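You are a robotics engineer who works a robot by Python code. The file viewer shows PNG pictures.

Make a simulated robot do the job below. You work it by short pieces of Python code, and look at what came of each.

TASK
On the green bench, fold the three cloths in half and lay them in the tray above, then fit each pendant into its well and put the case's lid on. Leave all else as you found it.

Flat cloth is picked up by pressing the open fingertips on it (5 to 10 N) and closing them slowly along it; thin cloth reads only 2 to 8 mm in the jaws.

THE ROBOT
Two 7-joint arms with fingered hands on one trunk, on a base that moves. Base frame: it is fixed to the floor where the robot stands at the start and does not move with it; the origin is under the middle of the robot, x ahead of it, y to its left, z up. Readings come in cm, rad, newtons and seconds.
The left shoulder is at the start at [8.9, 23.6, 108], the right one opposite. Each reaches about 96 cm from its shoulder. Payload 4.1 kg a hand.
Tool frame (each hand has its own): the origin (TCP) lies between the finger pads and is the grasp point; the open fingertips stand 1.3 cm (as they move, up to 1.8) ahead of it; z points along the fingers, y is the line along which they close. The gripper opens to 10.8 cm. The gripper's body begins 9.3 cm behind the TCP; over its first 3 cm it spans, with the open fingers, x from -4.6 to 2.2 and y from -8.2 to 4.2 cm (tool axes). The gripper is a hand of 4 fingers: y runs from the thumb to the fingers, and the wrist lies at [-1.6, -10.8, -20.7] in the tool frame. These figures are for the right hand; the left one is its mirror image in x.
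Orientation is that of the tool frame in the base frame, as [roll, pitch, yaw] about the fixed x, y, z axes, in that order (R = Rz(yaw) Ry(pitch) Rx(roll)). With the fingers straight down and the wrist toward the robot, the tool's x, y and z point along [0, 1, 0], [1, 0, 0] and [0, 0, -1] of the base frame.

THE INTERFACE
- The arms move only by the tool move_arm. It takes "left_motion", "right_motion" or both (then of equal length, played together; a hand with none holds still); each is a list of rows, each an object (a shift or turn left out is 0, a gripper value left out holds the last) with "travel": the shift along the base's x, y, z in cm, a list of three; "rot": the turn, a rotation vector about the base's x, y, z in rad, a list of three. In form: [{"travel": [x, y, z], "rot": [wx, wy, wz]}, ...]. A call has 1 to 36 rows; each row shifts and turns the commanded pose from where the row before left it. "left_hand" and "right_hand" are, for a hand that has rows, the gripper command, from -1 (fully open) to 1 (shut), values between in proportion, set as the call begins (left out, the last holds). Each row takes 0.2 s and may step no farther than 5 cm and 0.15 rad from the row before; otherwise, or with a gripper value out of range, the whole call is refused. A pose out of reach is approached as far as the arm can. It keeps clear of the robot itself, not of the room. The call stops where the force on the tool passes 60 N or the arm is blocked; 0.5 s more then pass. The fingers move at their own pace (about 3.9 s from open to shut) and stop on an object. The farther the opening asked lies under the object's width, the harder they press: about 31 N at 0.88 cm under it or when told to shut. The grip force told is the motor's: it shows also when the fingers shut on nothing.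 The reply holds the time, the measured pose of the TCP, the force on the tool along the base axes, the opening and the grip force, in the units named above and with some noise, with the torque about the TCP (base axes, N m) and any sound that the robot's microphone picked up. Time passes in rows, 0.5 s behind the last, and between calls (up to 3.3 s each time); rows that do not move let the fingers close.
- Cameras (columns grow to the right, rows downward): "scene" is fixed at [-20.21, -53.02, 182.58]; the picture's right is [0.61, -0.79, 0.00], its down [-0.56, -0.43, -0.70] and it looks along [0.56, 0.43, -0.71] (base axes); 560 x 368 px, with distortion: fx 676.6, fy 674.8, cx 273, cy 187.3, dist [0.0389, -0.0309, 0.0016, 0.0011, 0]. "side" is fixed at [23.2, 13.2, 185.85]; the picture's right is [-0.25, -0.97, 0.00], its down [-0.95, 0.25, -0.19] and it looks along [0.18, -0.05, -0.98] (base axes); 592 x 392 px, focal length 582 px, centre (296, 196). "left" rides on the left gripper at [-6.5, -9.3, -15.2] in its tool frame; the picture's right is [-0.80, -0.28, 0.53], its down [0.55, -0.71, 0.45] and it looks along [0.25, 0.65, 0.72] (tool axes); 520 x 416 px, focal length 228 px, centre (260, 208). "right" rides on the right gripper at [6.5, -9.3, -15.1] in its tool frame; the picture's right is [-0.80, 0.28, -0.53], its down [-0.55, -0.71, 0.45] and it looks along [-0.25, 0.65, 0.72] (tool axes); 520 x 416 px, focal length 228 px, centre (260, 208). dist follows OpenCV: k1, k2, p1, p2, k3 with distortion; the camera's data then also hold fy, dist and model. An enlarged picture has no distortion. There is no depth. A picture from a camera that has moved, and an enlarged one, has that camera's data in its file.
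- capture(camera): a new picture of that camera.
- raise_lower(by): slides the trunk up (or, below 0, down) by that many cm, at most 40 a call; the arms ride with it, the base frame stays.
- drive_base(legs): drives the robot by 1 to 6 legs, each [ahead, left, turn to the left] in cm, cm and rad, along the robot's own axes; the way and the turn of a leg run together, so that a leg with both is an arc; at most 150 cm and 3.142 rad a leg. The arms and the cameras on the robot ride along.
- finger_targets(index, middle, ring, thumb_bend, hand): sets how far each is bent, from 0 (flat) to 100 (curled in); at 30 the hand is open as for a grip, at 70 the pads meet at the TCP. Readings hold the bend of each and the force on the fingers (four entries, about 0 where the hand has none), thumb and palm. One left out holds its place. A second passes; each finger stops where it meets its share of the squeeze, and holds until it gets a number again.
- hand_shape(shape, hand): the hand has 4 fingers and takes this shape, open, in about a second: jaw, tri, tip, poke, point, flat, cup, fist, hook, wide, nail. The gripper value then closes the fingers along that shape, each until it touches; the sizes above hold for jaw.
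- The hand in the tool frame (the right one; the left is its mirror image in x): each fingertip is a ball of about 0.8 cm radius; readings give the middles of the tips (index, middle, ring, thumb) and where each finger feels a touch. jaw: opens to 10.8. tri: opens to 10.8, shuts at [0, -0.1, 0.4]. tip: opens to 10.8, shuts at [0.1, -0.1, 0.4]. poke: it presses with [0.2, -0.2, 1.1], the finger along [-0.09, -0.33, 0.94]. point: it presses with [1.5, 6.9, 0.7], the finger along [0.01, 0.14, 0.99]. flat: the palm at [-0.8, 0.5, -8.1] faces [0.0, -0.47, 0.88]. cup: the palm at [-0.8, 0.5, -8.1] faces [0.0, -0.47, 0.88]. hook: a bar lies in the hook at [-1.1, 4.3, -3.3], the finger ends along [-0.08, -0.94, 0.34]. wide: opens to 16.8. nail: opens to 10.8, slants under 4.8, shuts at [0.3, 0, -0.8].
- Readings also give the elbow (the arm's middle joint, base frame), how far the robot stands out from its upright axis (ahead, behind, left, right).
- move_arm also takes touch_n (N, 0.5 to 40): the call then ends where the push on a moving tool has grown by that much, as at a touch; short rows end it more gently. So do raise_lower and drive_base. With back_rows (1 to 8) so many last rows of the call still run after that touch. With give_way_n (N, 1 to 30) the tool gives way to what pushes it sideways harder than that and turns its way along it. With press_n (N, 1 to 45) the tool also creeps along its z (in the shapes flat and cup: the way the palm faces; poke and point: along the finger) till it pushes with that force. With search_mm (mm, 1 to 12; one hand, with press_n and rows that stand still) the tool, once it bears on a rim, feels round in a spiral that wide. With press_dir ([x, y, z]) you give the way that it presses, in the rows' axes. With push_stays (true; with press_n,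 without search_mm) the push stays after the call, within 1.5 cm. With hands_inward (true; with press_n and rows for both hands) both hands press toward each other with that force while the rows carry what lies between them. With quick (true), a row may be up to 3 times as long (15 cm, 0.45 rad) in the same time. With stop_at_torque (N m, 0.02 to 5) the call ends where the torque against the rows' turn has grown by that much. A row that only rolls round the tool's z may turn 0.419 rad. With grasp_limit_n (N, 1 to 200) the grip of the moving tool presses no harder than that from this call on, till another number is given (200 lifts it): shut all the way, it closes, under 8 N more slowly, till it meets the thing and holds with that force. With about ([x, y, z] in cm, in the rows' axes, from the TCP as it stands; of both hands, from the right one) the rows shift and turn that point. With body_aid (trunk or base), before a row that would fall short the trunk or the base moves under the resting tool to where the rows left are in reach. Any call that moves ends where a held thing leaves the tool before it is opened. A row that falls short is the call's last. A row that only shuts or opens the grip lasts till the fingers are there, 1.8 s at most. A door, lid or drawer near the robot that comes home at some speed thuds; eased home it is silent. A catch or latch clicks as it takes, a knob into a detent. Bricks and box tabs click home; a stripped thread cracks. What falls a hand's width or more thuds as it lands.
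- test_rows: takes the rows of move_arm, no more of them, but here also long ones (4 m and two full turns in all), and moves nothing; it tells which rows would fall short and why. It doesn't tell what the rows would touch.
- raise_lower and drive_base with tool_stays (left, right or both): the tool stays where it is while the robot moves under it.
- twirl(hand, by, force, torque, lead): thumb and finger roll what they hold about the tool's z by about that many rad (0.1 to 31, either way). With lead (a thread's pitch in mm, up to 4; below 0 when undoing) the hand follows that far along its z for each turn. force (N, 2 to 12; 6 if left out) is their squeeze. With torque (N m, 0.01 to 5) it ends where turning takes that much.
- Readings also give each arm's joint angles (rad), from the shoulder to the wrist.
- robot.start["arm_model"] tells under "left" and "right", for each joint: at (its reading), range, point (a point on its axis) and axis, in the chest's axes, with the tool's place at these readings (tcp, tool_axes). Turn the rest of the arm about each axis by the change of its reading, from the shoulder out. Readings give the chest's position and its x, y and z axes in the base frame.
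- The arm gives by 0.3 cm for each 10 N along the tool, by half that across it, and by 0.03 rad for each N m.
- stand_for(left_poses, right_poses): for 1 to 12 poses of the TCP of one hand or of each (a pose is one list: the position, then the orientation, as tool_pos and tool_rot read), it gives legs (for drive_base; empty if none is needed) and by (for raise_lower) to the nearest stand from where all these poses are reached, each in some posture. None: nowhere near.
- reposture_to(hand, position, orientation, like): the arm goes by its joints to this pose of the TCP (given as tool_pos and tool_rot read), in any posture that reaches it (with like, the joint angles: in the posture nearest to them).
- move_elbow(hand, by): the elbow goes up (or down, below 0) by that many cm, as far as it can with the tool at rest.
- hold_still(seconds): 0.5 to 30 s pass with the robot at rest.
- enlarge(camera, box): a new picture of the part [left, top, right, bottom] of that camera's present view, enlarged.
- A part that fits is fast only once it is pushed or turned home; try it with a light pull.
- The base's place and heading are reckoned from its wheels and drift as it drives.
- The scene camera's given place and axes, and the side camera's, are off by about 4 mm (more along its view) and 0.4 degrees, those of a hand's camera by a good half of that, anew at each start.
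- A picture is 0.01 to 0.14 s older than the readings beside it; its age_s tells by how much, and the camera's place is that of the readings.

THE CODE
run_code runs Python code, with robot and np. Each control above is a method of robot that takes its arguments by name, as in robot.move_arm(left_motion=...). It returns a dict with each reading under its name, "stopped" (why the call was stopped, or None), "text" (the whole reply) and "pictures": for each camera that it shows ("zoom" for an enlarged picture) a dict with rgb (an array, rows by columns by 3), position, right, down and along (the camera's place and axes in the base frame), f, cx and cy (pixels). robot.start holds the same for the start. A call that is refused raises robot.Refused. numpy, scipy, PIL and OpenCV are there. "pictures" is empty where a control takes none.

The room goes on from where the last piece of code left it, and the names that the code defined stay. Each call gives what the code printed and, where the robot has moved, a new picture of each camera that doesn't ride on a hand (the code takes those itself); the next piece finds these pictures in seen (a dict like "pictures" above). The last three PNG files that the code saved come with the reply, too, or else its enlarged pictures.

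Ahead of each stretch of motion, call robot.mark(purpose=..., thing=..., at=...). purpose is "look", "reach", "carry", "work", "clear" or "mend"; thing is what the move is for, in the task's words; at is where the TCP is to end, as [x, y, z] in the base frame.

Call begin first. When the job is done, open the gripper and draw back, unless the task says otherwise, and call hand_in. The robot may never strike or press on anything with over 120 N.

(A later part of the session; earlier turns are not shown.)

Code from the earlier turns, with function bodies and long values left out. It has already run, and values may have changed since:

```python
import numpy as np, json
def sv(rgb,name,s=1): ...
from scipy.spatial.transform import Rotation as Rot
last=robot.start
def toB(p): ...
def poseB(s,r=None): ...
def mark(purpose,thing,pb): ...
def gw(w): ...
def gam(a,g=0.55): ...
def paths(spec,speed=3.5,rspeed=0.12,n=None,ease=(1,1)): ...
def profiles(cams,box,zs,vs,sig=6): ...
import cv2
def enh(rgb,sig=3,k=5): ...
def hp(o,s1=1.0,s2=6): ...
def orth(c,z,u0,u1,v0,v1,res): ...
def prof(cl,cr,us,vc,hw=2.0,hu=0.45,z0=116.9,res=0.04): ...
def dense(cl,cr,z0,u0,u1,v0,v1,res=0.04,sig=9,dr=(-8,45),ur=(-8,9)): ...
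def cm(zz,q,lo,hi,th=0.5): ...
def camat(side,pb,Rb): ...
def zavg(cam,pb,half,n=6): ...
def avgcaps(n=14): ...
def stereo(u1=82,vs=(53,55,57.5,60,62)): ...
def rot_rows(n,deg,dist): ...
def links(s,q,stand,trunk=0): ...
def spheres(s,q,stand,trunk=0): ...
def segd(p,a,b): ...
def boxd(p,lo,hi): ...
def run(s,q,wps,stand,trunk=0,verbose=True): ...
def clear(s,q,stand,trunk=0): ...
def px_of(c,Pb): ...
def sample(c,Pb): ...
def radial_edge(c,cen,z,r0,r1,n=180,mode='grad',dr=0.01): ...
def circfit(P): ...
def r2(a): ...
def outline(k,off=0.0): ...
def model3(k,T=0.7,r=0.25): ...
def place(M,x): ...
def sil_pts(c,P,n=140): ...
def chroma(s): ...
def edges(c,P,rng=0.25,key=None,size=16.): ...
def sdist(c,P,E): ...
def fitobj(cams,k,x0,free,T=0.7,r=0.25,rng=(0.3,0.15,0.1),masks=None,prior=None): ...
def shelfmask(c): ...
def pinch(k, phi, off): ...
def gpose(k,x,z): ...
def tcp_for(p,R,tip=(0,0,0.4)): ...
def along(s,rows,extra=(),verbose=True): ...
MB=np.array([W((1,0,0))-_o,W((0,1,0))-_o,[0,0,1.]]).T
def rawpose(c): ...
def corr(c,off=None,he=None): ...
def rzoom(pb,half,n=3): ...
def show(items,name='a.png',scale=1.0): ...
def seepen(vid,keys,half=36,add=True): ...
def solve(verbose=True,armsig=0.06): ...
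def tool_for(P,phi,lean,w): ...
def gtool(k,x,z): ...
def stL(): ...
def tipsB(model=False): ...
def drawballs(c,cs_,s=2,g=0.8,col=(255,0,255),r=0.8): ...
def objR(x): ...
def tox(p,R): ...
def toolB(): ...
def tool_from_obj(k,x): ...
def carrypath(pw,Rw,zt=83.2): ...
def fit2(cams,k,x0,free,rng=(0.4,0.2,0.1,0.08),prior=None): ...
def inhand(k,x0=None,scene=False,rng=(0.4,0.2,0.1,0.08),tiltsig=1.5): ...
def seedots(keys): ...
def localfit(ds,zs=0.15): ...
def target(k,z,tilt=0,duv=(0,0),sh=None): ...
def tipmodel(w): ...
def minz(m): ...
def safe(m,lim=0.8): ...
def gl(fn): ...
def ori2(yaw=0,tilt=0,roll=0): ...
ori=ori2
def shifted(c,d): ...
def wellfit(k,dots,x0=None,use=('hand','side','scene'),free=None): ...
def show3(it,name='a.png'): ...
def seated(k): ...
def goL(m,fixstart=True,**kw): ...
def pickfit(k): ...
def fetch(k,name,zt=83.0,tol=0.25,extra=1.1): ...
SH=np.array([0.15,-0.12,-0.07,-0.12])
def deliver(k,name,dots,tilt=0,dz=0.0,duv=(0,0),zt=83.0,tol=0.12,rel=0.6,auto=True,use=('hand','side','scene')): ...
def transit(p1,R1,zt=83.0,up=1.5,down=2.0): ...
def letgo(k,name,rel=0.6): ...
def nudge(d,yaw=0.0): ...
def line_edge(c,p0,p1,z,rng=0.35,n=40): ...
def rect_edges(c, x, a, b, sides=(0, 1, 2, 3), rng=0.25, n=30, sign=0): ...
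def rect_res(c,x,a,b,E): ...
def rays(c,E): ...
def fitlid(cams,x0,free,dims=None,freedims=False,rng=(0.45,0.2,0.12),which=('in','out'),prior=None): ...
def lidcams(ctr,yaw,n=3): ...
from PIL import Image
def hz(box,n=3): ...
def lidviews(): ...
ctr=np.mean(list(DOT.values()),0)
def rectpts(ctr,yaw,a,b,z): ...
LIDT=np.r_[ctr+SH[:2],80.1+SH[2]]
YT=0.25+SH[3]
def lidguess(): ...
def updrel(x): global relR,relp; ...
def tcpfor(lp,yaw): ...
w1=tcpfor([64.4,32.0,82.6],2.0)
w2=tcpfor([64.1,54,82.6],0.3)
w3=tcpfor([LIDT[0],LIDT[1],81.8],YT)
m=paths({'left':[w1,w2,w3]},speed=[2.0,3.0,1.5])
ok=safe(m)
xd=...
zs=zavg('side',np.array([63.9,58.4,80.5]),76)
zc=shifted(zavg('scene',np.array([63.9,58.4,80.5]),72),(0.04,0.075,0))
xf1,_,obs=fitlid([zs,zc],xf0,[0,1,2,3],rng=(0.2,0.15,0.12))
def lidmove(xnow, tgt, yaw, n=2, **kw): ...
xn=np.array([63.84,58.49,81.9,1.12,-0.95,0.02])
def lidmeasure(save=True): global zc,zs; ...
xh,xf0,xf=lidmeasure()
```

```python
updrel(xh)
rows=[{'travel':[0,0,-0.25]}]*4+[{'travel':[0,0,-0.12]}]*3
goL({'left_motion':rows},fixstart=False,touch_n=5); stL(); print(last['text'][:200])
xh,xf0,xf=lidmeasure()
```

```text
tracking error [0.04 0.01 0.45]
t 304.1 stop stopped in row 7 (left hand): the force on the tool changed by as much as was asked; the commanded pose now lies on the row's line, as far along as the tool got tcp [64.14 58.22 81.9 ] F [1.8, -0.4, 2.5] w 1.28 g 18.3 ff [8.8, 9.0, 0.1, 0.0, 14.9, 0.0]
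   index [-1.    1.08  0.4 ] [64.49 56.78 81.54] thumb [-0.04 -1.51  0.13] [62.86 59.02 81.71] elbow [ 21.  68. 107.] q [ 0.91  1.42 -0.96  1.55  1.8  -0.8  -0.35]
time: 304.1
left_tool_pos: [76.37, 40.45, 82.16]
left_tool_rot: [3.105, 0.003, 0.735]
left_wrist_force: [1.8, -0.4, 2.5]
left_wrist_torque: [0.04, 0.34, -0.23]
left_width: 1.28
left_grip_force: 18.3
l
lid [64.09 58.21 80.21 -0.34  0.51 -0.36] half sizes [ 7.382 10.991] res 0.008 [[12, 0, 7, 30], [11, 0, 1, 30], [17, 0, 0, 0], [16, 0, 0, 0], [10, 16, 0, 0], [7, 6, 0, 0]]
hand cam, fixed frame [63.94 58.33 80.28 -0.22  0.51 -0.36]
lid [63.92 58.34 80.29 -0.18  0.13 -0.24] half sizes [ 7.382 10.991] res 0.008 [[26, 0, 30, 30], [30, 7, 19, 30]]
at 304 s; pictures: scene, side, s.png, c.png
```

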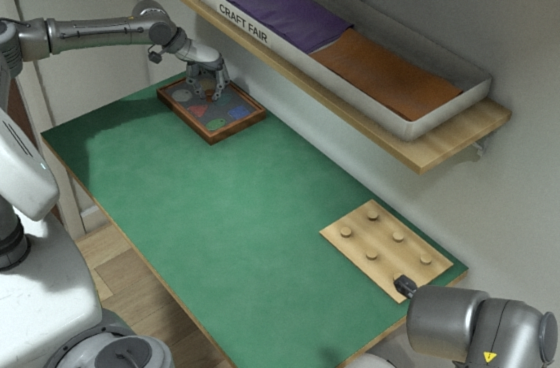

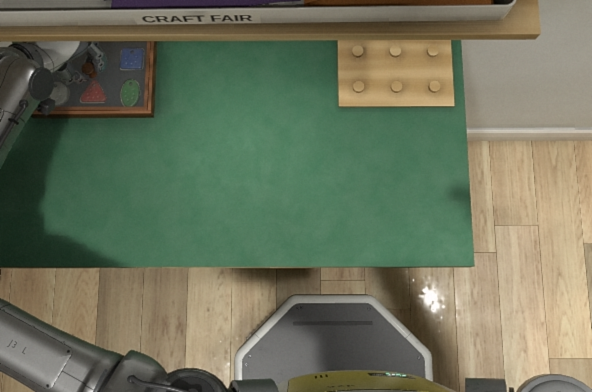

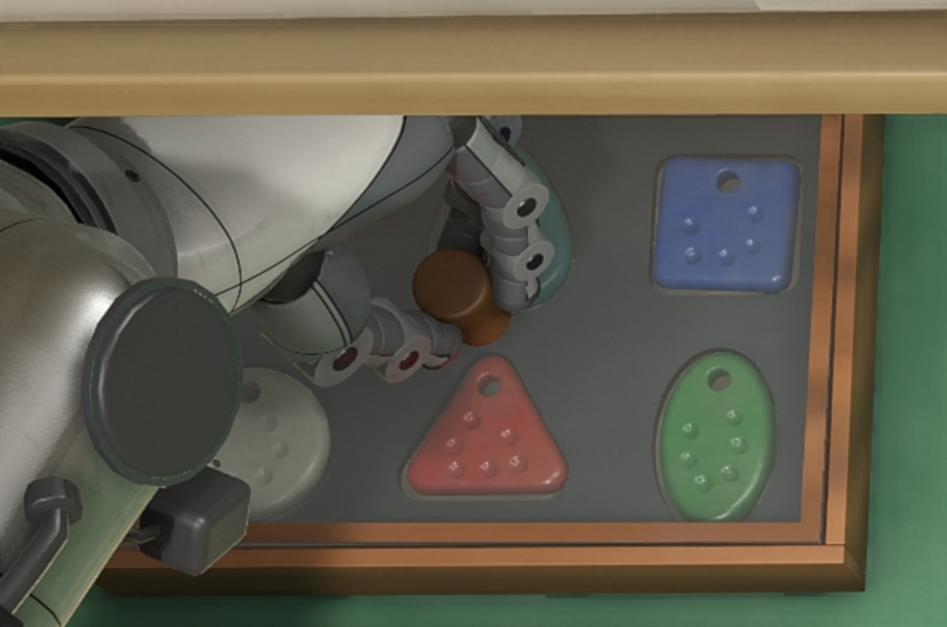

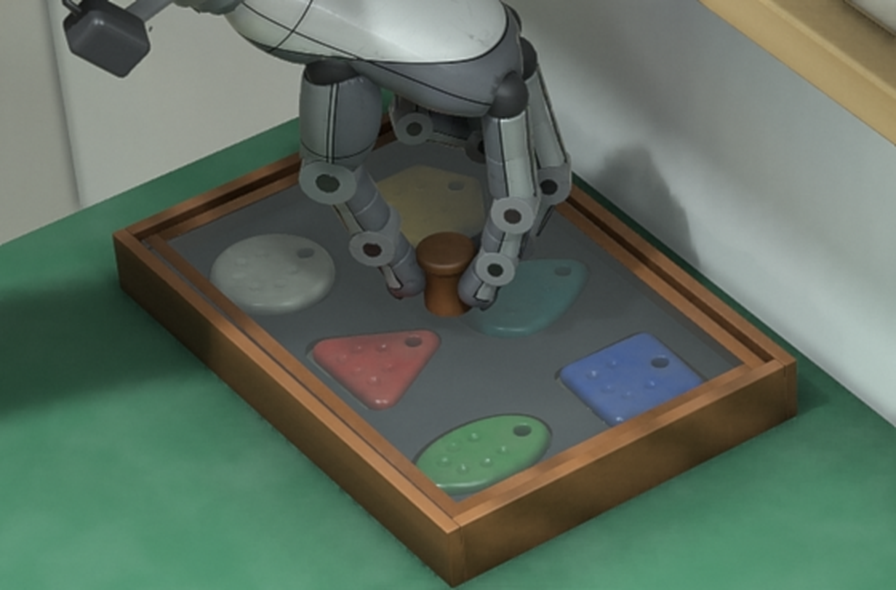

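```python
mark('work',"the case's lid",poseB('left')[0])
updrel(xh)
goL({'left_motion':[{'travel':[0,0,0]}]*6},fixstart=False,press_n=10,press_dir=[0,0,-1]); stL(); print(last.get('left_mean force'))
xh,xf0,xf=lidmeasure()
```

```text
tracking error [ 0.02 -0.02 -0.03]
t 305.8 stop None tcp [64.15 58.2  81.86] F [3.4, 0.1, 7.4] w 1.29 g 17.1 ff [9.7, 10.8, 0.0, 0.0, 15.5, 0.0]
   index [-1.    1.08  0.4 ] [64.52 56.76 81.5 ] thumb [-0.04 -1.51  0.13] [62.88 58.99 81.67] elbow [ 21.  68. 107.] q [ 0.91  1.42 -0.96  1.55  1.8  -0.8  -0.35]
[2.76, -0.16, 6.7]
lid [64.11 58.17 80.23 -0.42  0.45 -0.24] half sizes [ 7.382 10.991] res 0.009 [[12, 0, 7, 30], [11, 0, 0, 30], [17, 0, 0, 0], [16, 0, 0, 0], [10, 16, 0, 0], [7, 7, 0, 0]]
hand cam, fixed frame [63.96 58.29 80.3  -0.3   0.45 -0.24]
lid [63.94 58.31 80.29 -0.32  0.11 -0.26] half sizes [ 7.382 10.991] res 0.009 [[25, 0, 30, 30], [30, 8, 19, 30]]
at 306 s; pictures: scene, side, s.png, c.png
```

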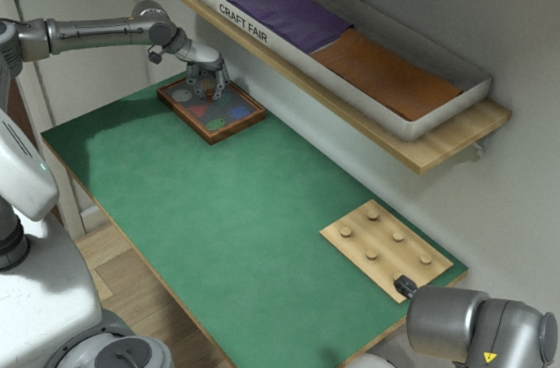

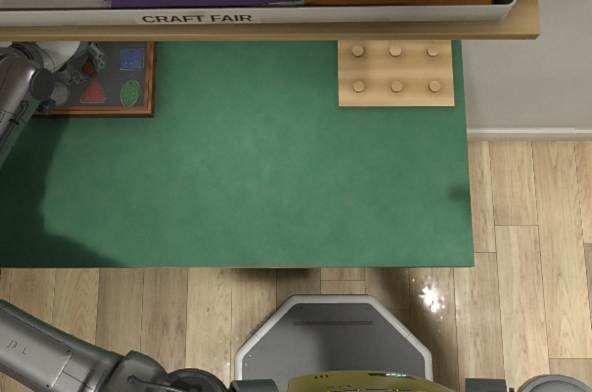

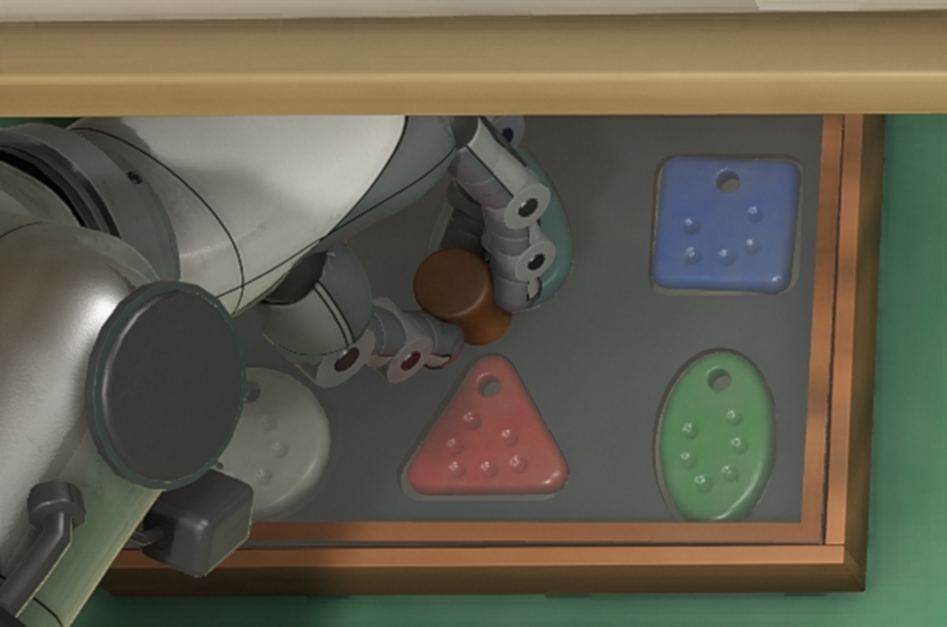

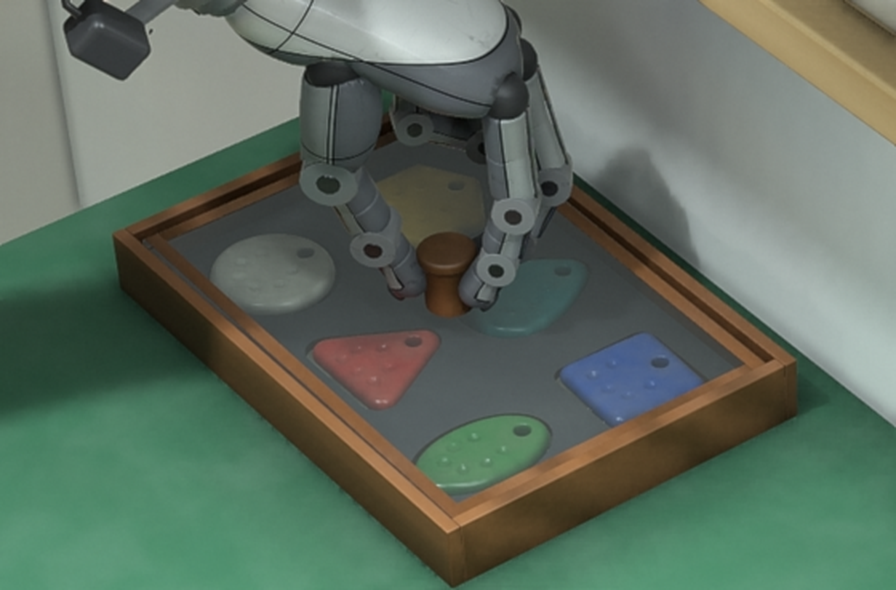

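```python
import glob,os
fs=sorted(glob.glob('**/*zoom*.png',recursive=True)); print(os.getcwd(),len(fs),fs[-3:])
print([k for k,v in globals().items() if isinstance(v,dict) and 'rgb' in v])
z1=zavg('scene',np.array([70.5,48,80.3]),22); sv(gam(z1['rgb']) if False else (np.clip((z1['rgb']/255.)**0.65,0,1)*255),'a.png',1.8)
z2=zavg('scene',np.array([57.5,68.5,80.3]),22); sv((np.clip((z2['rgb']/255.)**0.65,0,1)*255),'b.png',1.8)
z3=hz([380,150,470,222],n=5); sv((np.clip((z3['rgb']/255.)**0.65,0,1)*255),'c.png',1.8)
```

```text
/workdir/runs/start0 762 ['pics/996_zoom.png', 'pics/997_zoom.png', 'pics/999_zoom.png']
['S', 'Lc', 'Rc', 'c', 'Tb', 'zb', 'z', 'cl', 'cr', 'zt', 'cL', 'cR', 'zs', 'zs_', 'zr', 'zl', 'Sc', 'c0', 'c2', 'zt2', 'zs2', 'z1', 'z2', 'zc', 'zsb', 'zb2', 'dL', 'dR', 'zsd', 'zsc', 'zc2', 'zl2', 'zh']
at 306 s; pictures: a.png, b.png, c.png
```

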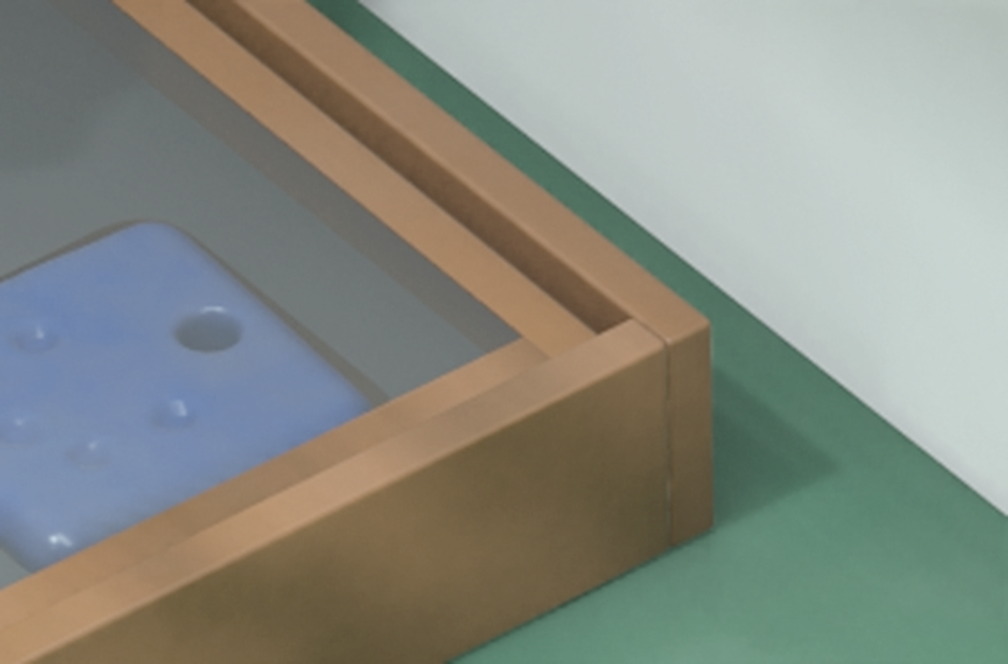

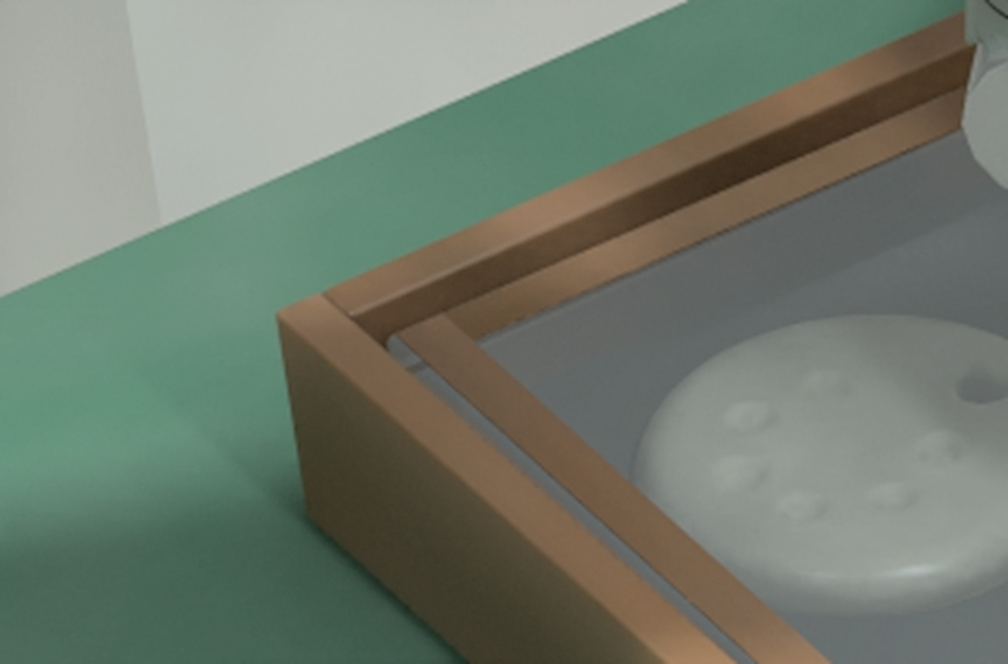

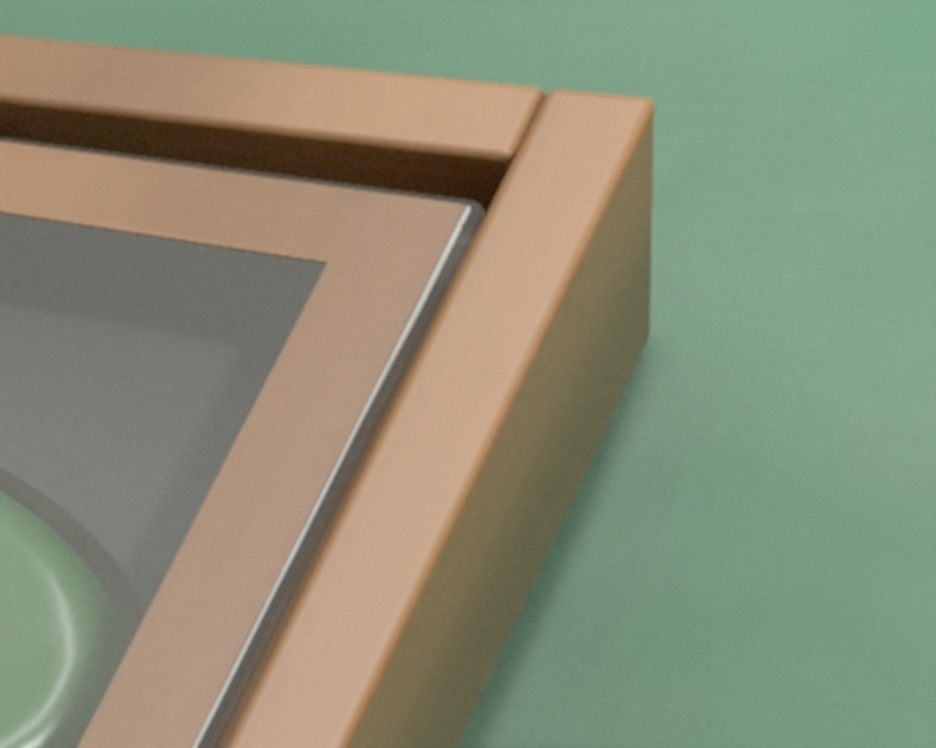

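```python
import json
im=Image.open('pics/999_zoom.png'); print(im.info)
fs=sorted(glob.glob('pics/*zoom*.png'),key=lambda f:int(os.path.basename(f).split('_')[0]))
def loadpic(f):
    im=Image.open(f); return im
rows_=[]
for f in fs[-140:]:
    im=Image.open(f); rows_.append((os.path.basename(f),im.size))
print(rows_)
```

```text
{}
[('1679_zoom.png', (592, 392)), ('1681_zoom.png', (592, 392)), ('1683_zoom.png', (592, 392)), ('1685_zoom.png', (592, 392)), ('1687_zoom.png', (592, 392)), ('1689_zoom.png', (592, 392)), ('1691_zoom.png', (592, 392)), ('1693_zoom.png', (592, 392)), ('1695_zoom.png', (592, 392)), ('1700_zoom.png', (520, 416)), ('1701_zoom.png', (520, 416)), ('1702_zoom.png', (520, 416)), ('1703_zoom.png', (520, 416)), ('1704_zoom.png', (520, 416)), ('1705_zoom.png', (520, 416)), ('1706_zoom.png', (520, 416)), ('1707_zoom.png', (520, 416)), ('1708_zoom.png', (520, 416)), ('1711_zoom.png', (520, 416)), ('1712_zoom.png', (520, 416)), ('1713_zoom.png', (520, 416)), ('1714_zoom.png', (520, 416)), ('1715_zoom.png', (520, 416)), ('1716_zoom.png', (520, 416)), ('1717_zoom.png', (520, 416)), ('1718_zoom.png', (520, 416)), ('1719_zoom.png', (520, 416)), ('1729_zoom.png', (520, 416)), ('1730_zoom.png', (520, 416)), ('1731_zoom.png', (520, 416)), ('1732_zoom.png', (520, 416)), ('1733_zoom.png', (520, 416)), ('1734_zoom.png', (520, 416)), ('1735_zoom.png', (520, 416)), ('1736_zoom.png', (520, 416)), ('1737_zoom.png', (520, 416)), ('1739_zoom.png', (592, 392)), ('1741_zoom.png', (592, 392)), ('1743_zoom.png', (592, 392)), ('1745_zoom.png', (592, 392)), ('1747_zoom.png', (592, 392)), ('1749_zoom.png', (592, 392)), ('1751_zoom.png', (560, 369)), ('1753_zoom.png', (560, 369)), ('1755_zoom.png', (560, 369)), ('1757_zoom.png', (560, 369)), ('1759_zoom.png', (560, 369)), ('1761_zoom.png',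 (560, 369)), ('1764_zoom.png', (592, 392)), ('1766_zoom.png', (592, 392)), ('1768_zoom.png', (592, 392)), ('1770_zoom.png', (592, 392)), ('1772_zoom.png', (592, 392)), ('1774_zoom.png', (592, 392)), ('1776_zoom.png', (560, 369)), ('1778_zoom.png', (560, 369)), ('1780_zoom.png', (560, 369)), ('1782_zoom.png', (560, 369)), ('1784_zoom.png', (560, 369)), ('1786_zoom.png', (560, 369)), ('1794_zoom.png', (520, 416)), ('1795_zoom.png', (520, 416)), ('1796_zoom.png', (520, 416)), ('1797_zoom.png', (520, 416)), ('1798_zoom.png', (520, 416)), ('1799_zoom.png', (520, 416)), ('1800_zoom.png', (520, 416)), ('1801_zoom.png', (520, 416)), ('1802_zoom.png', (520, 416)), ('1804_zoom.png', (592, 392)), ('1806_zoom.png', (592, 392)), ('1808_zoom.png', (592, 392)), ('1810_zoom.png', (592, 392)), ('1812_zoom.png', (592, 392)), ('1814_zoom.png', (592, 392)), ('1816_zoom.png', (560, 369)), ('1818_zoom.png', (560, 369)), ('1820_zoom.png', (560, 369)), ('1822_zoom.png', (560, 369)), ('1824_zoom.png', (560, 369)), ('1826_zoom.png', (560, 369)), ('1834_zoom.png', (520, 416)), ('1835_zoom.png', (520, 416)), ('1836_zoom.png', (520, 416)), ('1837_zoom.png', (520, 416)), ('1838_zoom.png', (520, 416)), ('1839_zoom.png', (520, 416)), ('1840_zoom.png', (520, 416)), ('1841_zoom.png', (520, 416)), ('1842_zoom.png', (520, 416)), ('1844_zoom.png', (592, 392)), ('1846_zoom.png', (592, 392)), ('1848_zoom.png', (592, 392)), ('1850_zoom.png', (592, 392)), ('1852_zoom.png', (592, 392)), ('1854_zoom.png', (592, 392)), ('1856_zoom.png', (560, 369)), ('1858_zoom.png', (560, 369)), ('1860_zoom.png', (560, 369)), ('1862_zoom.png', (560, 369)), ('1864_zoom.png', (560, 369)), ('1866_zoom.png', (560, 369)), ('1874_zoom.png', (520, 416)), ('1875_zoom.png', (520, 416)), ('1876_zoom.png', (520, 416)), ('1877_zoom.png', (520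, 416)), ('1878_zoom.png', (520, 416)), ('1879_zoom.png', (520, 416)), ('1880_zoom.png', (520, 416)), ('1881_zoom.png', (520, 416)), ('1882_zoom.png', (520, 416)), ('1884_zoom.png', (592, 392)), ('1886_zoom.png', (592, 392)), ('1888_zoom.png', (592, 392)), ('1890_zoom.png', (592, 392)), ('1892_zoom.png', (592, 392)), ('1894_zoom.png', (592, 392)), ('1896_zoom.png', (560, 369)), ('1898_zoom.png', (560, 369)), ('1900_zoom.png', (560, 369)), ('1902_zoom.png', (560, 369)), ('1904_zoom.png', (560, 369)), ('1906_zoom.png', (560, 369)), ('1909_zoom.png', (560, 369)), ('1911_zoom.png', (560, 369)), ('1913_zoom.png', (560, 369)), ('1915_zoom.png', (560, 369)), ('1917_zoom.png', (560, 369)), ('1919_zoom.png', (560, 369)), ('1921_zoom.png', (560, 369)), ('1923_zoom.png', (560, 369)), ('1925_zoom.png', (560, 369)), ('1927_zoom.png', (560, 369)), ('1929_zoom.png', (560, 369)), ('1931_zoom.png', (560, 369)), ('1932_zoom.png', (520, 416)), ('1933_zoom.png', (520, 416)), ('1934_zoom.png', (520, 416)), ('1935_zoom.png', (520, 416)), ('1936_zoom.png', (520, 416))]
at 306 s; pictures: none, as the robot has not moved
```

```python
old=dict(zs); old['rgb']=np.mean([np.array(Image.open(f'pics/{k}_zoom.png').convert('RGB')) for k in range(1685,1696,2)],0).astype(np.float32)
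zz=np.arange(81.9,77.6,-0.02)
prof=np.mean([sample(old,np.c_[np.full(len(zz),u),np.full(len(zz),69.557+(u-57.5)*0.053/12),zz]) for u in np.linspace(58,69,45)],0)
g=np.gradient(prof.mean(1))
for i in range(0,len(zz),3): print('%.2f'%zz[i],prof[i].round(0),'%.1f'%g[i])
print(toB(np.array(old['position'])))
crop=old['rgb'][150:370,30:150]; sv(np.clip((crop/255.)**0.6,0,1)*255,'a.png',4)
```

```text
81.90 [52. 66. 47.] 0.5
81.84 [61. 65. 45.] 0.8
81.78 [72. 65. 45.] 1.6
81.72 [85. 67. 46.] 1.8
81.66 [94. 69. 47.] 0.6
81.60 [98. 68. 45.] 0.1
81.54 [100.  68.  44.] -0.1
81.48 [100.  67.  44.] -0.0
81.42 [100.  67.  44.] 0.0
81.36 [100.  67.  44.] -0.0
81.30 [100.  67.  44.] -0.0
81.24 [100.  67.  44.] -0.0
81.18 [100.  67.  44.] 0.0
81.12 [100.  67.  44.] 0.0
81.06 [100.  67.  44.] -0.0
81.00 [100.  67.  44.] -0.0
80.94 [100.  67.  44.] 0.0
80.88 [100.  68.  45.] 0.2
80.82 [101.  69.  46.] 0.5
80.76 [102.  71.  48.] 0.8
80.70 [102.  72.  50.] -0.6
80.64 [95. 66. 45.] -3.4
80.58 [81. 54. 34.] -4.4
80.52 [68. 43. 24.] -2.8
80.46 [62. 38. 20.] -0.9
80.40 [59. 37. 20.] -0.1
80.34 [59. 37. 20.] -0.0
80.28 [58. 36. 20.] -0.2
80.22 [57. 36. 20.] -0.3
80.16 [55. 35. 19.] -0.4
80.10 [54. 33. 18.] -0.4
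80.04 [52. 32. 18.] -0.3
79.98 [51. 32. 17.] -0.3
79.92 [50. 31. 17.] -0.3
79.86 [49. 30. 16.] -0.1
79.80 [50. 30. 16.] 0.6
79.74 [54. 34. 20.] 2.1
79.68 [62. 41. 27.] 2.3
79.62 [68. 46. 31.] 0.9
79.56 [70. 48. 32.] 0.2
79.50 [71. 48. 32.] 0.1
79.44 [72. 48. 32.] 0.2
79.38 [72. 49. 32.] 0.2
79.32 [73. 49. 32.] 0.1
79.26 [74. 49. 32.] 0.3
79.20 [75. 51. 34.] 0.8
79.14 [79. 54. 37.] 1.4
79.08 [83. 58. 41.] 1.1
79.02 [83. 59. 42.] -1.2
78.96 [75. 52. 36.] -3.3
78.90 [63. 42. 26.] -3.2
78.84 [55. 34. 20.] -1.6
78.78 [51. 32. 18.] -0.4
78.72 [50. 31. 18.] 0.0
78.66 [49. 31. 19.] -0.0
78.60 [49. 31. 19.] -0.1
78.54 [48. 31. 19.] -0.1
78.48 [47. 30. 19.] -0.2
78.42 [46. 30. 18.] -0.3
78.36 [44. 29. 18.] -0.3
78.30 [43. 29. 20.] 0.2
78.24 [43. 31. 24.] 1.2
78.18 [46. 37. 31.] 2.5
78.12 [52. 45. 42.] 2.4
78.06 [55. 50. 49.] 0.9
78.00 [54. 52. 51.] 0.2
77.94 [54. 52. 52.] 0.0
77.88 [53. 52. 52.] 0.0
77.82 [54. 53. 53.] 0.1
77.76 [54. 53. 53.] 0.1
77.70 [54. 53. 53.] 0.1
77.64 [55. 54. 53.] 0.2
[ 19.237  18.717 186.191]
at 306 s; pictures: a.png
```

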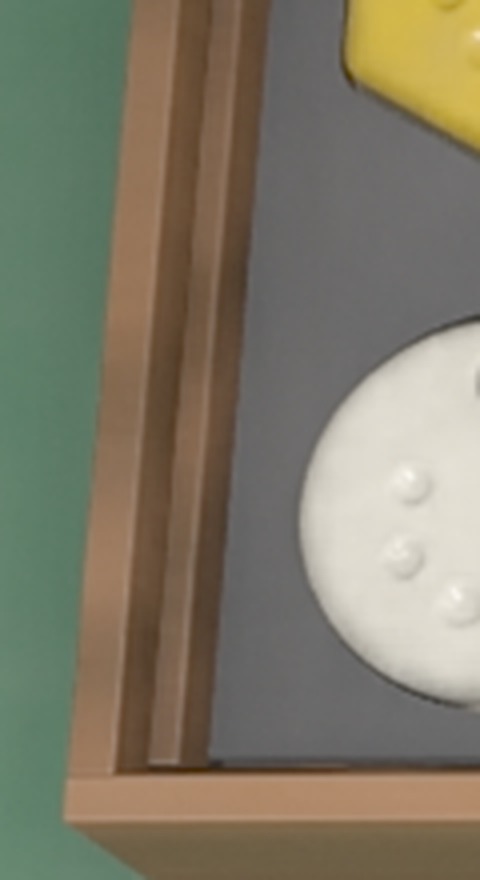

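```python
r=robot.capture(camera='left'); print([k for k in r.keys()]); print(r['text'][:400])
p0,Ra=poseB('left'); print(p0)
out=[(p0+[0,0,0.9],Ra),(p0+[-0.2,0,2.7],Ra),(p0+[-4,-0.8,3.6],Ra),(np.array([52,53.,88.5]),ori(-22,0,0)),(np.array([41,46.,96]),ori(-10,0,0))]
m=paths({'left':out},speed=[0.7,1.2,2.5,4.0,4.4]); print(len(m['left_motion']),safe(m),along('left',m['left_motion']))
print(robot.test_rows(**m)['text'][:300])
```

```text
['stopped', 'text', 'taken', 'pictures']
taken
[64.153 58.196 81.86 ]
left 12 rows {'shelf': (1.7, 'j6', 4), 'bench': (4.6, 'idx', 0)} joint margin (0.0, 4, 10)
left 12 rows {'shelf': (1.7, 'j6', 4), 'bench': (4.6, 'idx', 0)} joint margin (0.0, 4, 10)
12 True {'wall': (5.2, 'pip', 0), 'shelf': (1.7, 'j6', 4), 'bench': (4.6, 'idx', 0), 'brR': (58.6, 'idx', 10), 'brL': (8.1, 'j6b', 2), 'door': (22.9, 'elbow', 6)}
every row is in reach
left fingertips at the last pose, as now bent (base frame): [[51.5, 33.0, 95.4], [52.4, 34.7, 95.5], [51.6, 37.0, 102.9], [49.5, 35.0, 95.6]]
at 306 s; pictures: scene, side
```

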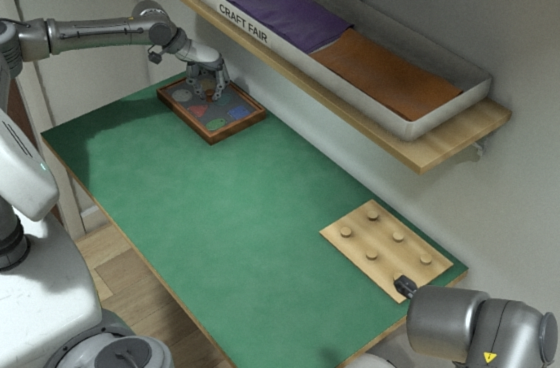

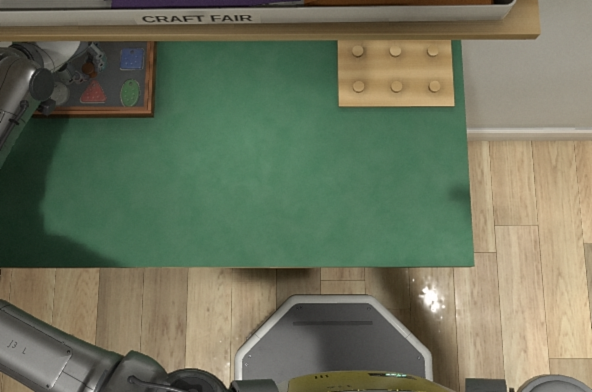

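```python
for fin in ([46,36,90],[45,32,91],[44,30,92],[47,40,88]):
    out=[(p0+[0,0,1.2],Ra),(p0+[-0.6,-1.0,2.7],Ra),(p0+[-3.2,-5.2,3.4],Ra),(np.array(fin,float),ori(-15,0,0))]
    m=paths({'left':out},speed=[0.8,1.3,2.6,4.2]); print(fin,len(m['left_motion']),along('left',m['left_motion']))
mark('clear',"the case's lid",[44,30,92])
goL({'left_motion':[{'travel':[0,0,0.2]},{'travel':[0,0,0.08]},{'travel':[0,0,0.08]},{'travel':[0,0,0.12]}]},fixstart=False,left_hand=gw(4.5)); stL()
zc=shifted(zavg('scene',np.array([63.9,58.4,80.5]),72),(0.04,0.075,0)); sv(zc['rgb'],'c.png',1.6)
```

```text
left 12 rows {'shelf': (1.6, 'j6b', 6), 'bench': (4.6, 'idx', 0)} joint margin (0.0, 4, 10)
[46, 36, 90] 12 {'wall': (5.2, 'pip', 0), 'shelf': (1.6, 'j6b', 6), 'bench': (4.6, 'idx', 0), 'brR': (48.6, 'idx', 10), 'brL': (8.4, 'j6b', 2), 'door': (23.4, 'elbow', 8)}
left 13 rows {'shelf': (1.5, 'j6b', 6), 'bench': (4.6, 'idx', 0)} joint margin (0.0, 4, 11)
[45, 32, 91] 13 {'wall': (5.2, 'pip', 0), 'shelf': (1.5, 'j6b', 6), 'bench': (4.6, 'idx', 0), 'brR': (45.5, 'cam', 12), 'brL': (8.4, 'j6b', 2), 'door': (23.5, 'elbow', 8)}
left 14 rows {'shelf': (1.6, 'j6b', 6), 'bench': (4.6, 'idx', 0)} joint margin (0.0, 4, 11)
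[44, 30, 92] 14 {'wall': (5.2, 'pip', 0), 'shelf': (1.6, 'j6b', 6), 'bench': (4.6, 'idx', 0), 'brR': (43.7, 'cam', 13), 'brL': (8.4, 'j6b', 2), 'door': (23.6, 'elbow', 8)}
left 11 rows {'shelf': (1.7, 'j6', 4), 'bench': (4.6, 'idx', 0)} joint margin (0.0, 4, 10)
[47, 40, 88] 11 {'wall': (5.2, 'pip', 0), 'shelf': (1.7, 'j6', 4), 'bench': (4.6, 'idx', 0), 'brR': (51.4, 'idx', 10), 'brL': (8.4, 'j6b', 2), 'door': (23.0, 'elbow', 9)}
   tracking error [-0.06 -0.05 -0.46]
t 307.1 stop None tcp [64.08 58.16 81.92] F [0.0, -1.5, 0.4] w 4.22 g 0.0 ff [0.0, 0.0, 0.0, 0.1, 0.0, 0.0]
   index [-0.98  2.85  0.41] [65.93 55.76 81.62] thumb [ 0.2  -3.01  0.31] [61.69 59.98 81.5 ] elbow [ 21.  68. 107.] q [ 0.91  1.42 -0.96  1.56  1.8  -0.8  -0.35]
at 307 s; pictures: scene, side, c.png
```

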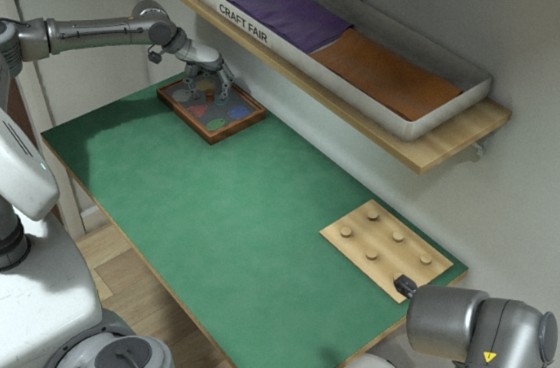

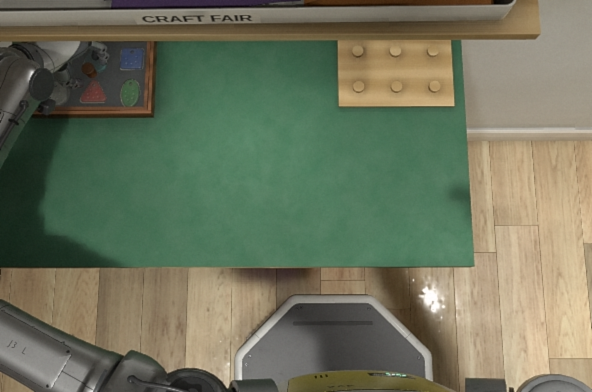

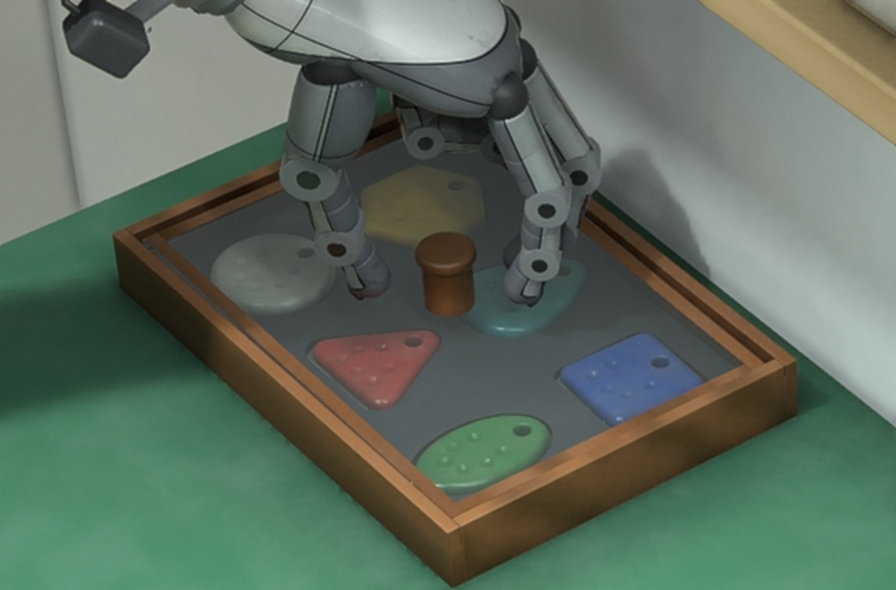

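```python
p0,Ra=poseB('left'); print(toB(np.array(last['chest position'])))
for fin,o in (([48,36,87],ori(-5,0,0)),([48,30,87],ori(-30,0,0)),([50,25,88],ori(-30,0,0)),([50,22,88],ori(-40,0,0)),([46,52,87],ori(-30,0,0)),([44,60,87],ori(-10,0,0)),([46,56,88],ori(0,0,0)),([52,30,88],ori(-15,0,0)),([52,35,87],ori(-15,0,0))):
    out=[(p0+[0,0,1.2],Ra),(p0+[-0.6,-1.0,2.6],Ra),(p0+[-3.2,-5.2 if fin[1]<50 else -2.5,3.3],Ra),(np.array(fin,float),o)]
    m=paths({'left':out},speed=[0.8,1.3,2.6,4.2]); print(fin,end=' '); along('left',m['left_motion'])
```

```text
[ -3.5     9.304 106.65 ]
[48, 36, 87] left 11 rows {'shelf': (1.7, 'j6', 4), 'bench': (4.7, 'idx', 0)} joint margin (0.0, 4, 10)
[48, 30, 87] left 13 rows {'shelf': (1.7, 'j6', 4), 'bench': (4.7, 'idx', 0)} joint margin (0.02, 4, 12)
[50, 25, 88] left 14 rows {'shelf': (1.5, 'j6b', 7), 'bench': (4.7, 'idx', 0)} joint margin (0.07, 4, 13)
[50, 22, 88] left 15 rows {'shelf': (1.4, 'j6b', 8), 'bench': (4.7, 'idx', 0)} joint margin (0.11, 4, 14)
[46, 52, 87] left 9 rows {'shelf': (1.8, 'j6', 3), 'bench': (4.7, 'idx', 0)} joint margin (0.21, 4, 8)
[44, 60, 87] left 10 rows {'shelf': (1.7, 'j6', 4), 'bench': (4.7, 'idx', 0)} joint margin (0.23, 4, 9)
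[46, 56, 88] left 10 rows {'shelf': (1.7, 'j6', 3), 'bench': (4.7, 'idx', 0)} joint margin (0.16, 4, 9)
[52, 30, 88] left 12 rows {'shelf': (1.5, 'j6b', 6), 'bench': (4.7, 'idx', 0)} joint margin (0.09, 4, 11)
[52, 35, 87] left 11 rows {'shelf': (1.6, 'j6b', 6), 'bench': (4.7, 'idx', 0)} joint margin (0.11, 4, 10)
at 307 s; pictures: none, as the robot has not moved
```

```python
fin=np.array([44,56,89.])
out=[(p0+[0,0,1.3],Ra),(p0+[-0.5,-0.9,2.7],Ra),(p0+[-3.2,-2.6,3.5],Ra),(fin,ori(-30,0,0))]
m=paths({'left':out},speed=[0.8,1.1,2.2,3.8]); ok=safe(m); print(len(m['left_motion']),ok)
mark('clear',"the case's lid",fin)
if ok:
    goL(m,fixstart=False,left_hand=-1,grasp_limit_n=200); stL()
    zs=zavg('side',np.array([63.9,58.4,80.5]),76); zc=shifted(zavg('scene',np.array([63.9,58.4,80.5]),72),(0.04,0.075,0))
    sv(zs['rgb'],'s.png',1.6); sv(zc['rgb'],'c.png',1.6)
    c=corr(robot.capture(camera='left')['pictures']['left']); sv(c['rgb'],'h.png',2)
```

```text
left 11 rows {'shelf': (1.5, 'j6', 4), 'bench': (4.7, 'idx', 0)} joint margin (0.26, 4, 10)
11 True
   tracking error [0.02 0.04 0.01]
t 309.9 stop None tcp [44.02 56.05 89.01] F [2.0, 0.2, 0.4] w 10.54 g 0.1 ff [0.1, 0.0, 0.0, 0.0, 0.1, 0.1]
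   index [-1.01  6.13  0.39] [48.82 52.1  88.66] thumb [ 0.72 -6.12  0.18] [39.08 59.74 88.79] elbow [  4.  68. 122.] q [ 0.73  2.04 -0.96  2.25  1.85 -0.52 -0.09]
at 310 s; pictures: scene, side, s.png, c.png, h.png
```

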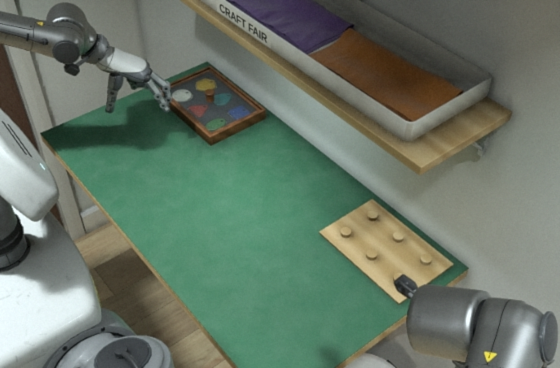

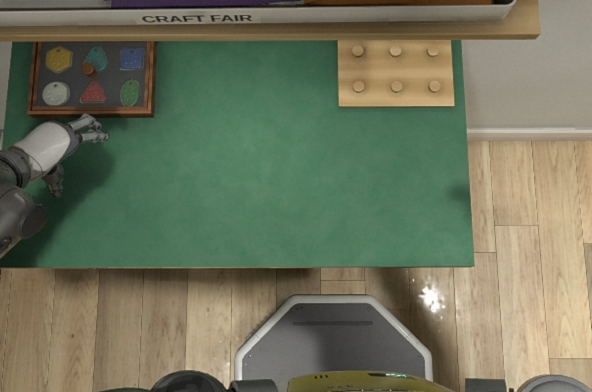

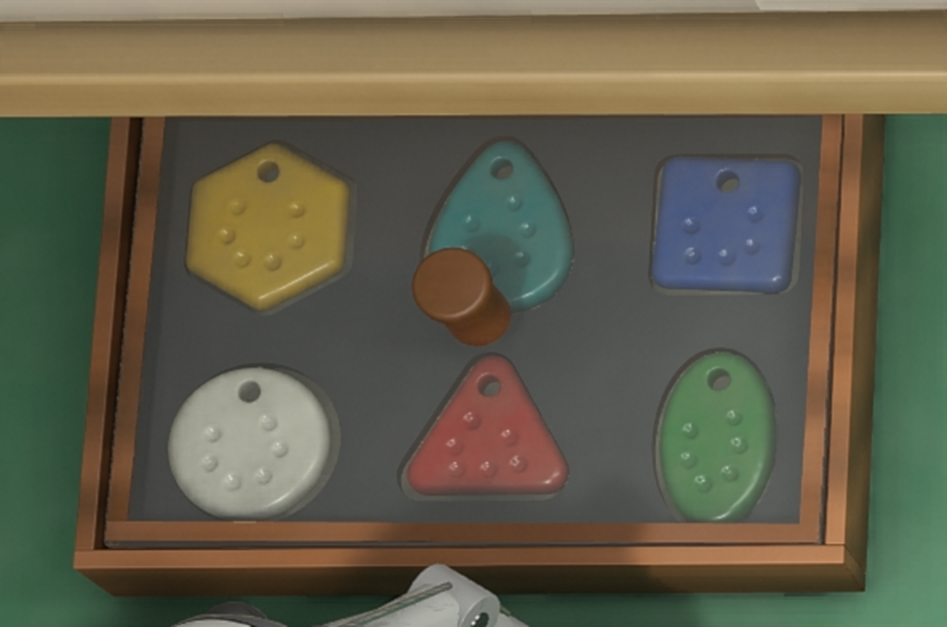

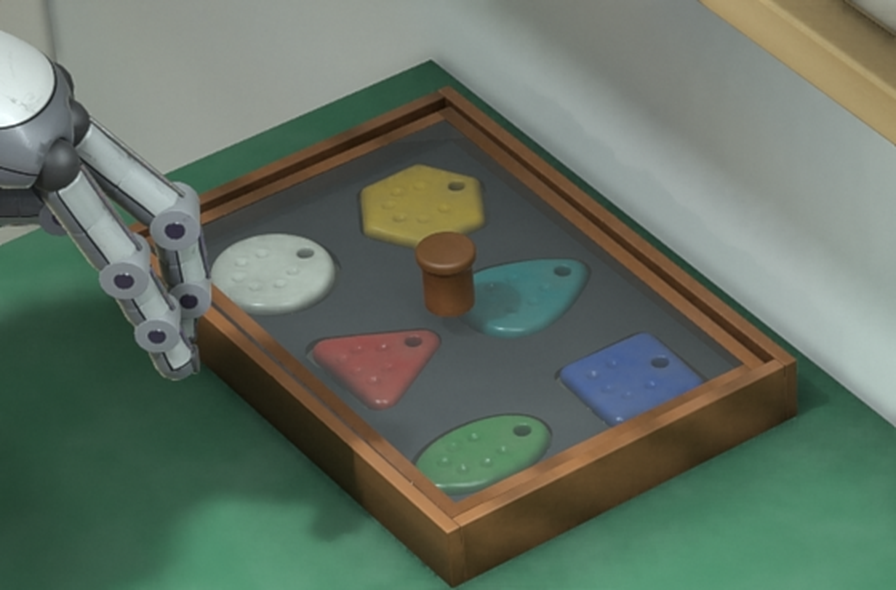

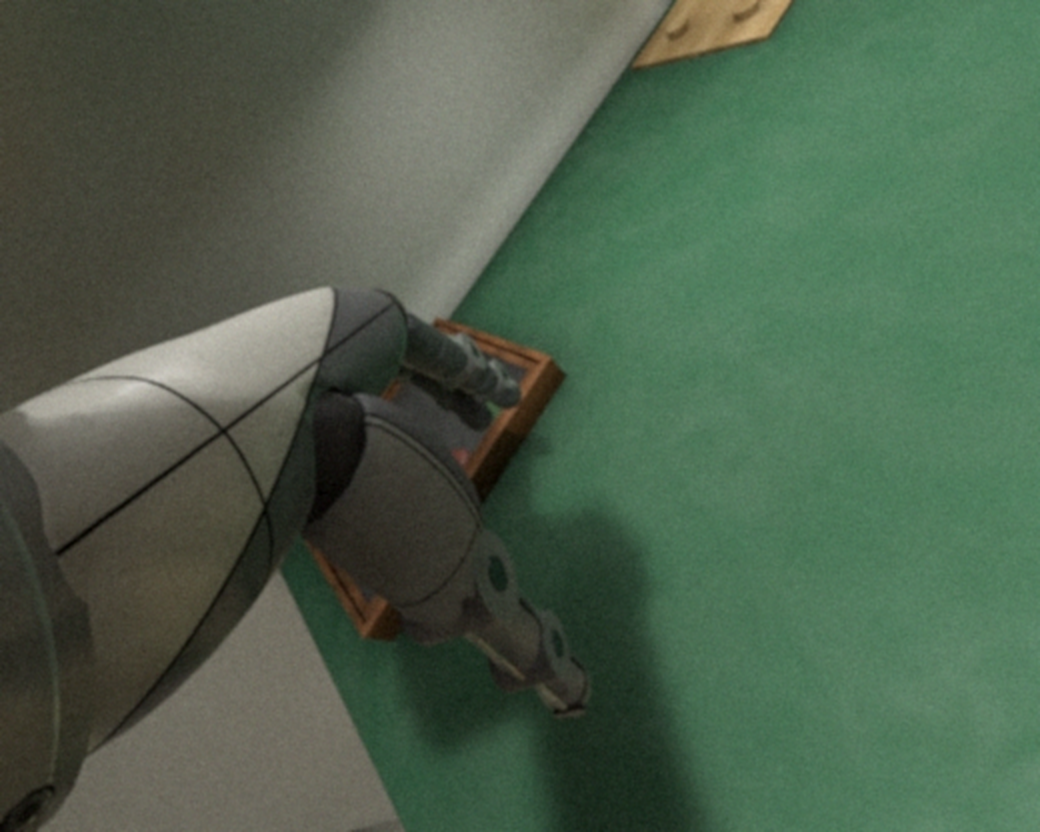

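```python
xf,_,obs=fitlid([zs,zc],[63.92,58.33,80.29,-0.2,0,0],[0,1,2,3,4,5],rng=(0.2,0.15,0.12),which=('in',))
a=robot.enlarge(camera='scene',box=[170,0,520,175])['pictures']['zoom']['rgb']; sv(a,'a.png',1.8)
s0=robot.start['pictures']; now={k:robot.capture(camera=k)['pictures'][k]['rgb'] for k in ('scene','side')}
top=np.hstack([s0['scene']['rgb'],now['scene']]); bot=np.hstack([s0['side']['rgb'],now['side']])
W_=max(top.shape[1],bot.shape[1]); pad=lambda x:np.pad(x,((0,0),(0,W_-x.shape[1]),(0,0)))
sv(np.vstack([pad(top),pad(bot)]),'b.png',1.2)
```

```text
lid [63.92 58.33 80.31 -0.47  0.04 -0.27] half sizes [ 7.382 10.991] res 0.012 [[30, 30, 30, 30], [26, 23, 30, 30]]
at 310 s; pictures: a.png, b.png
```

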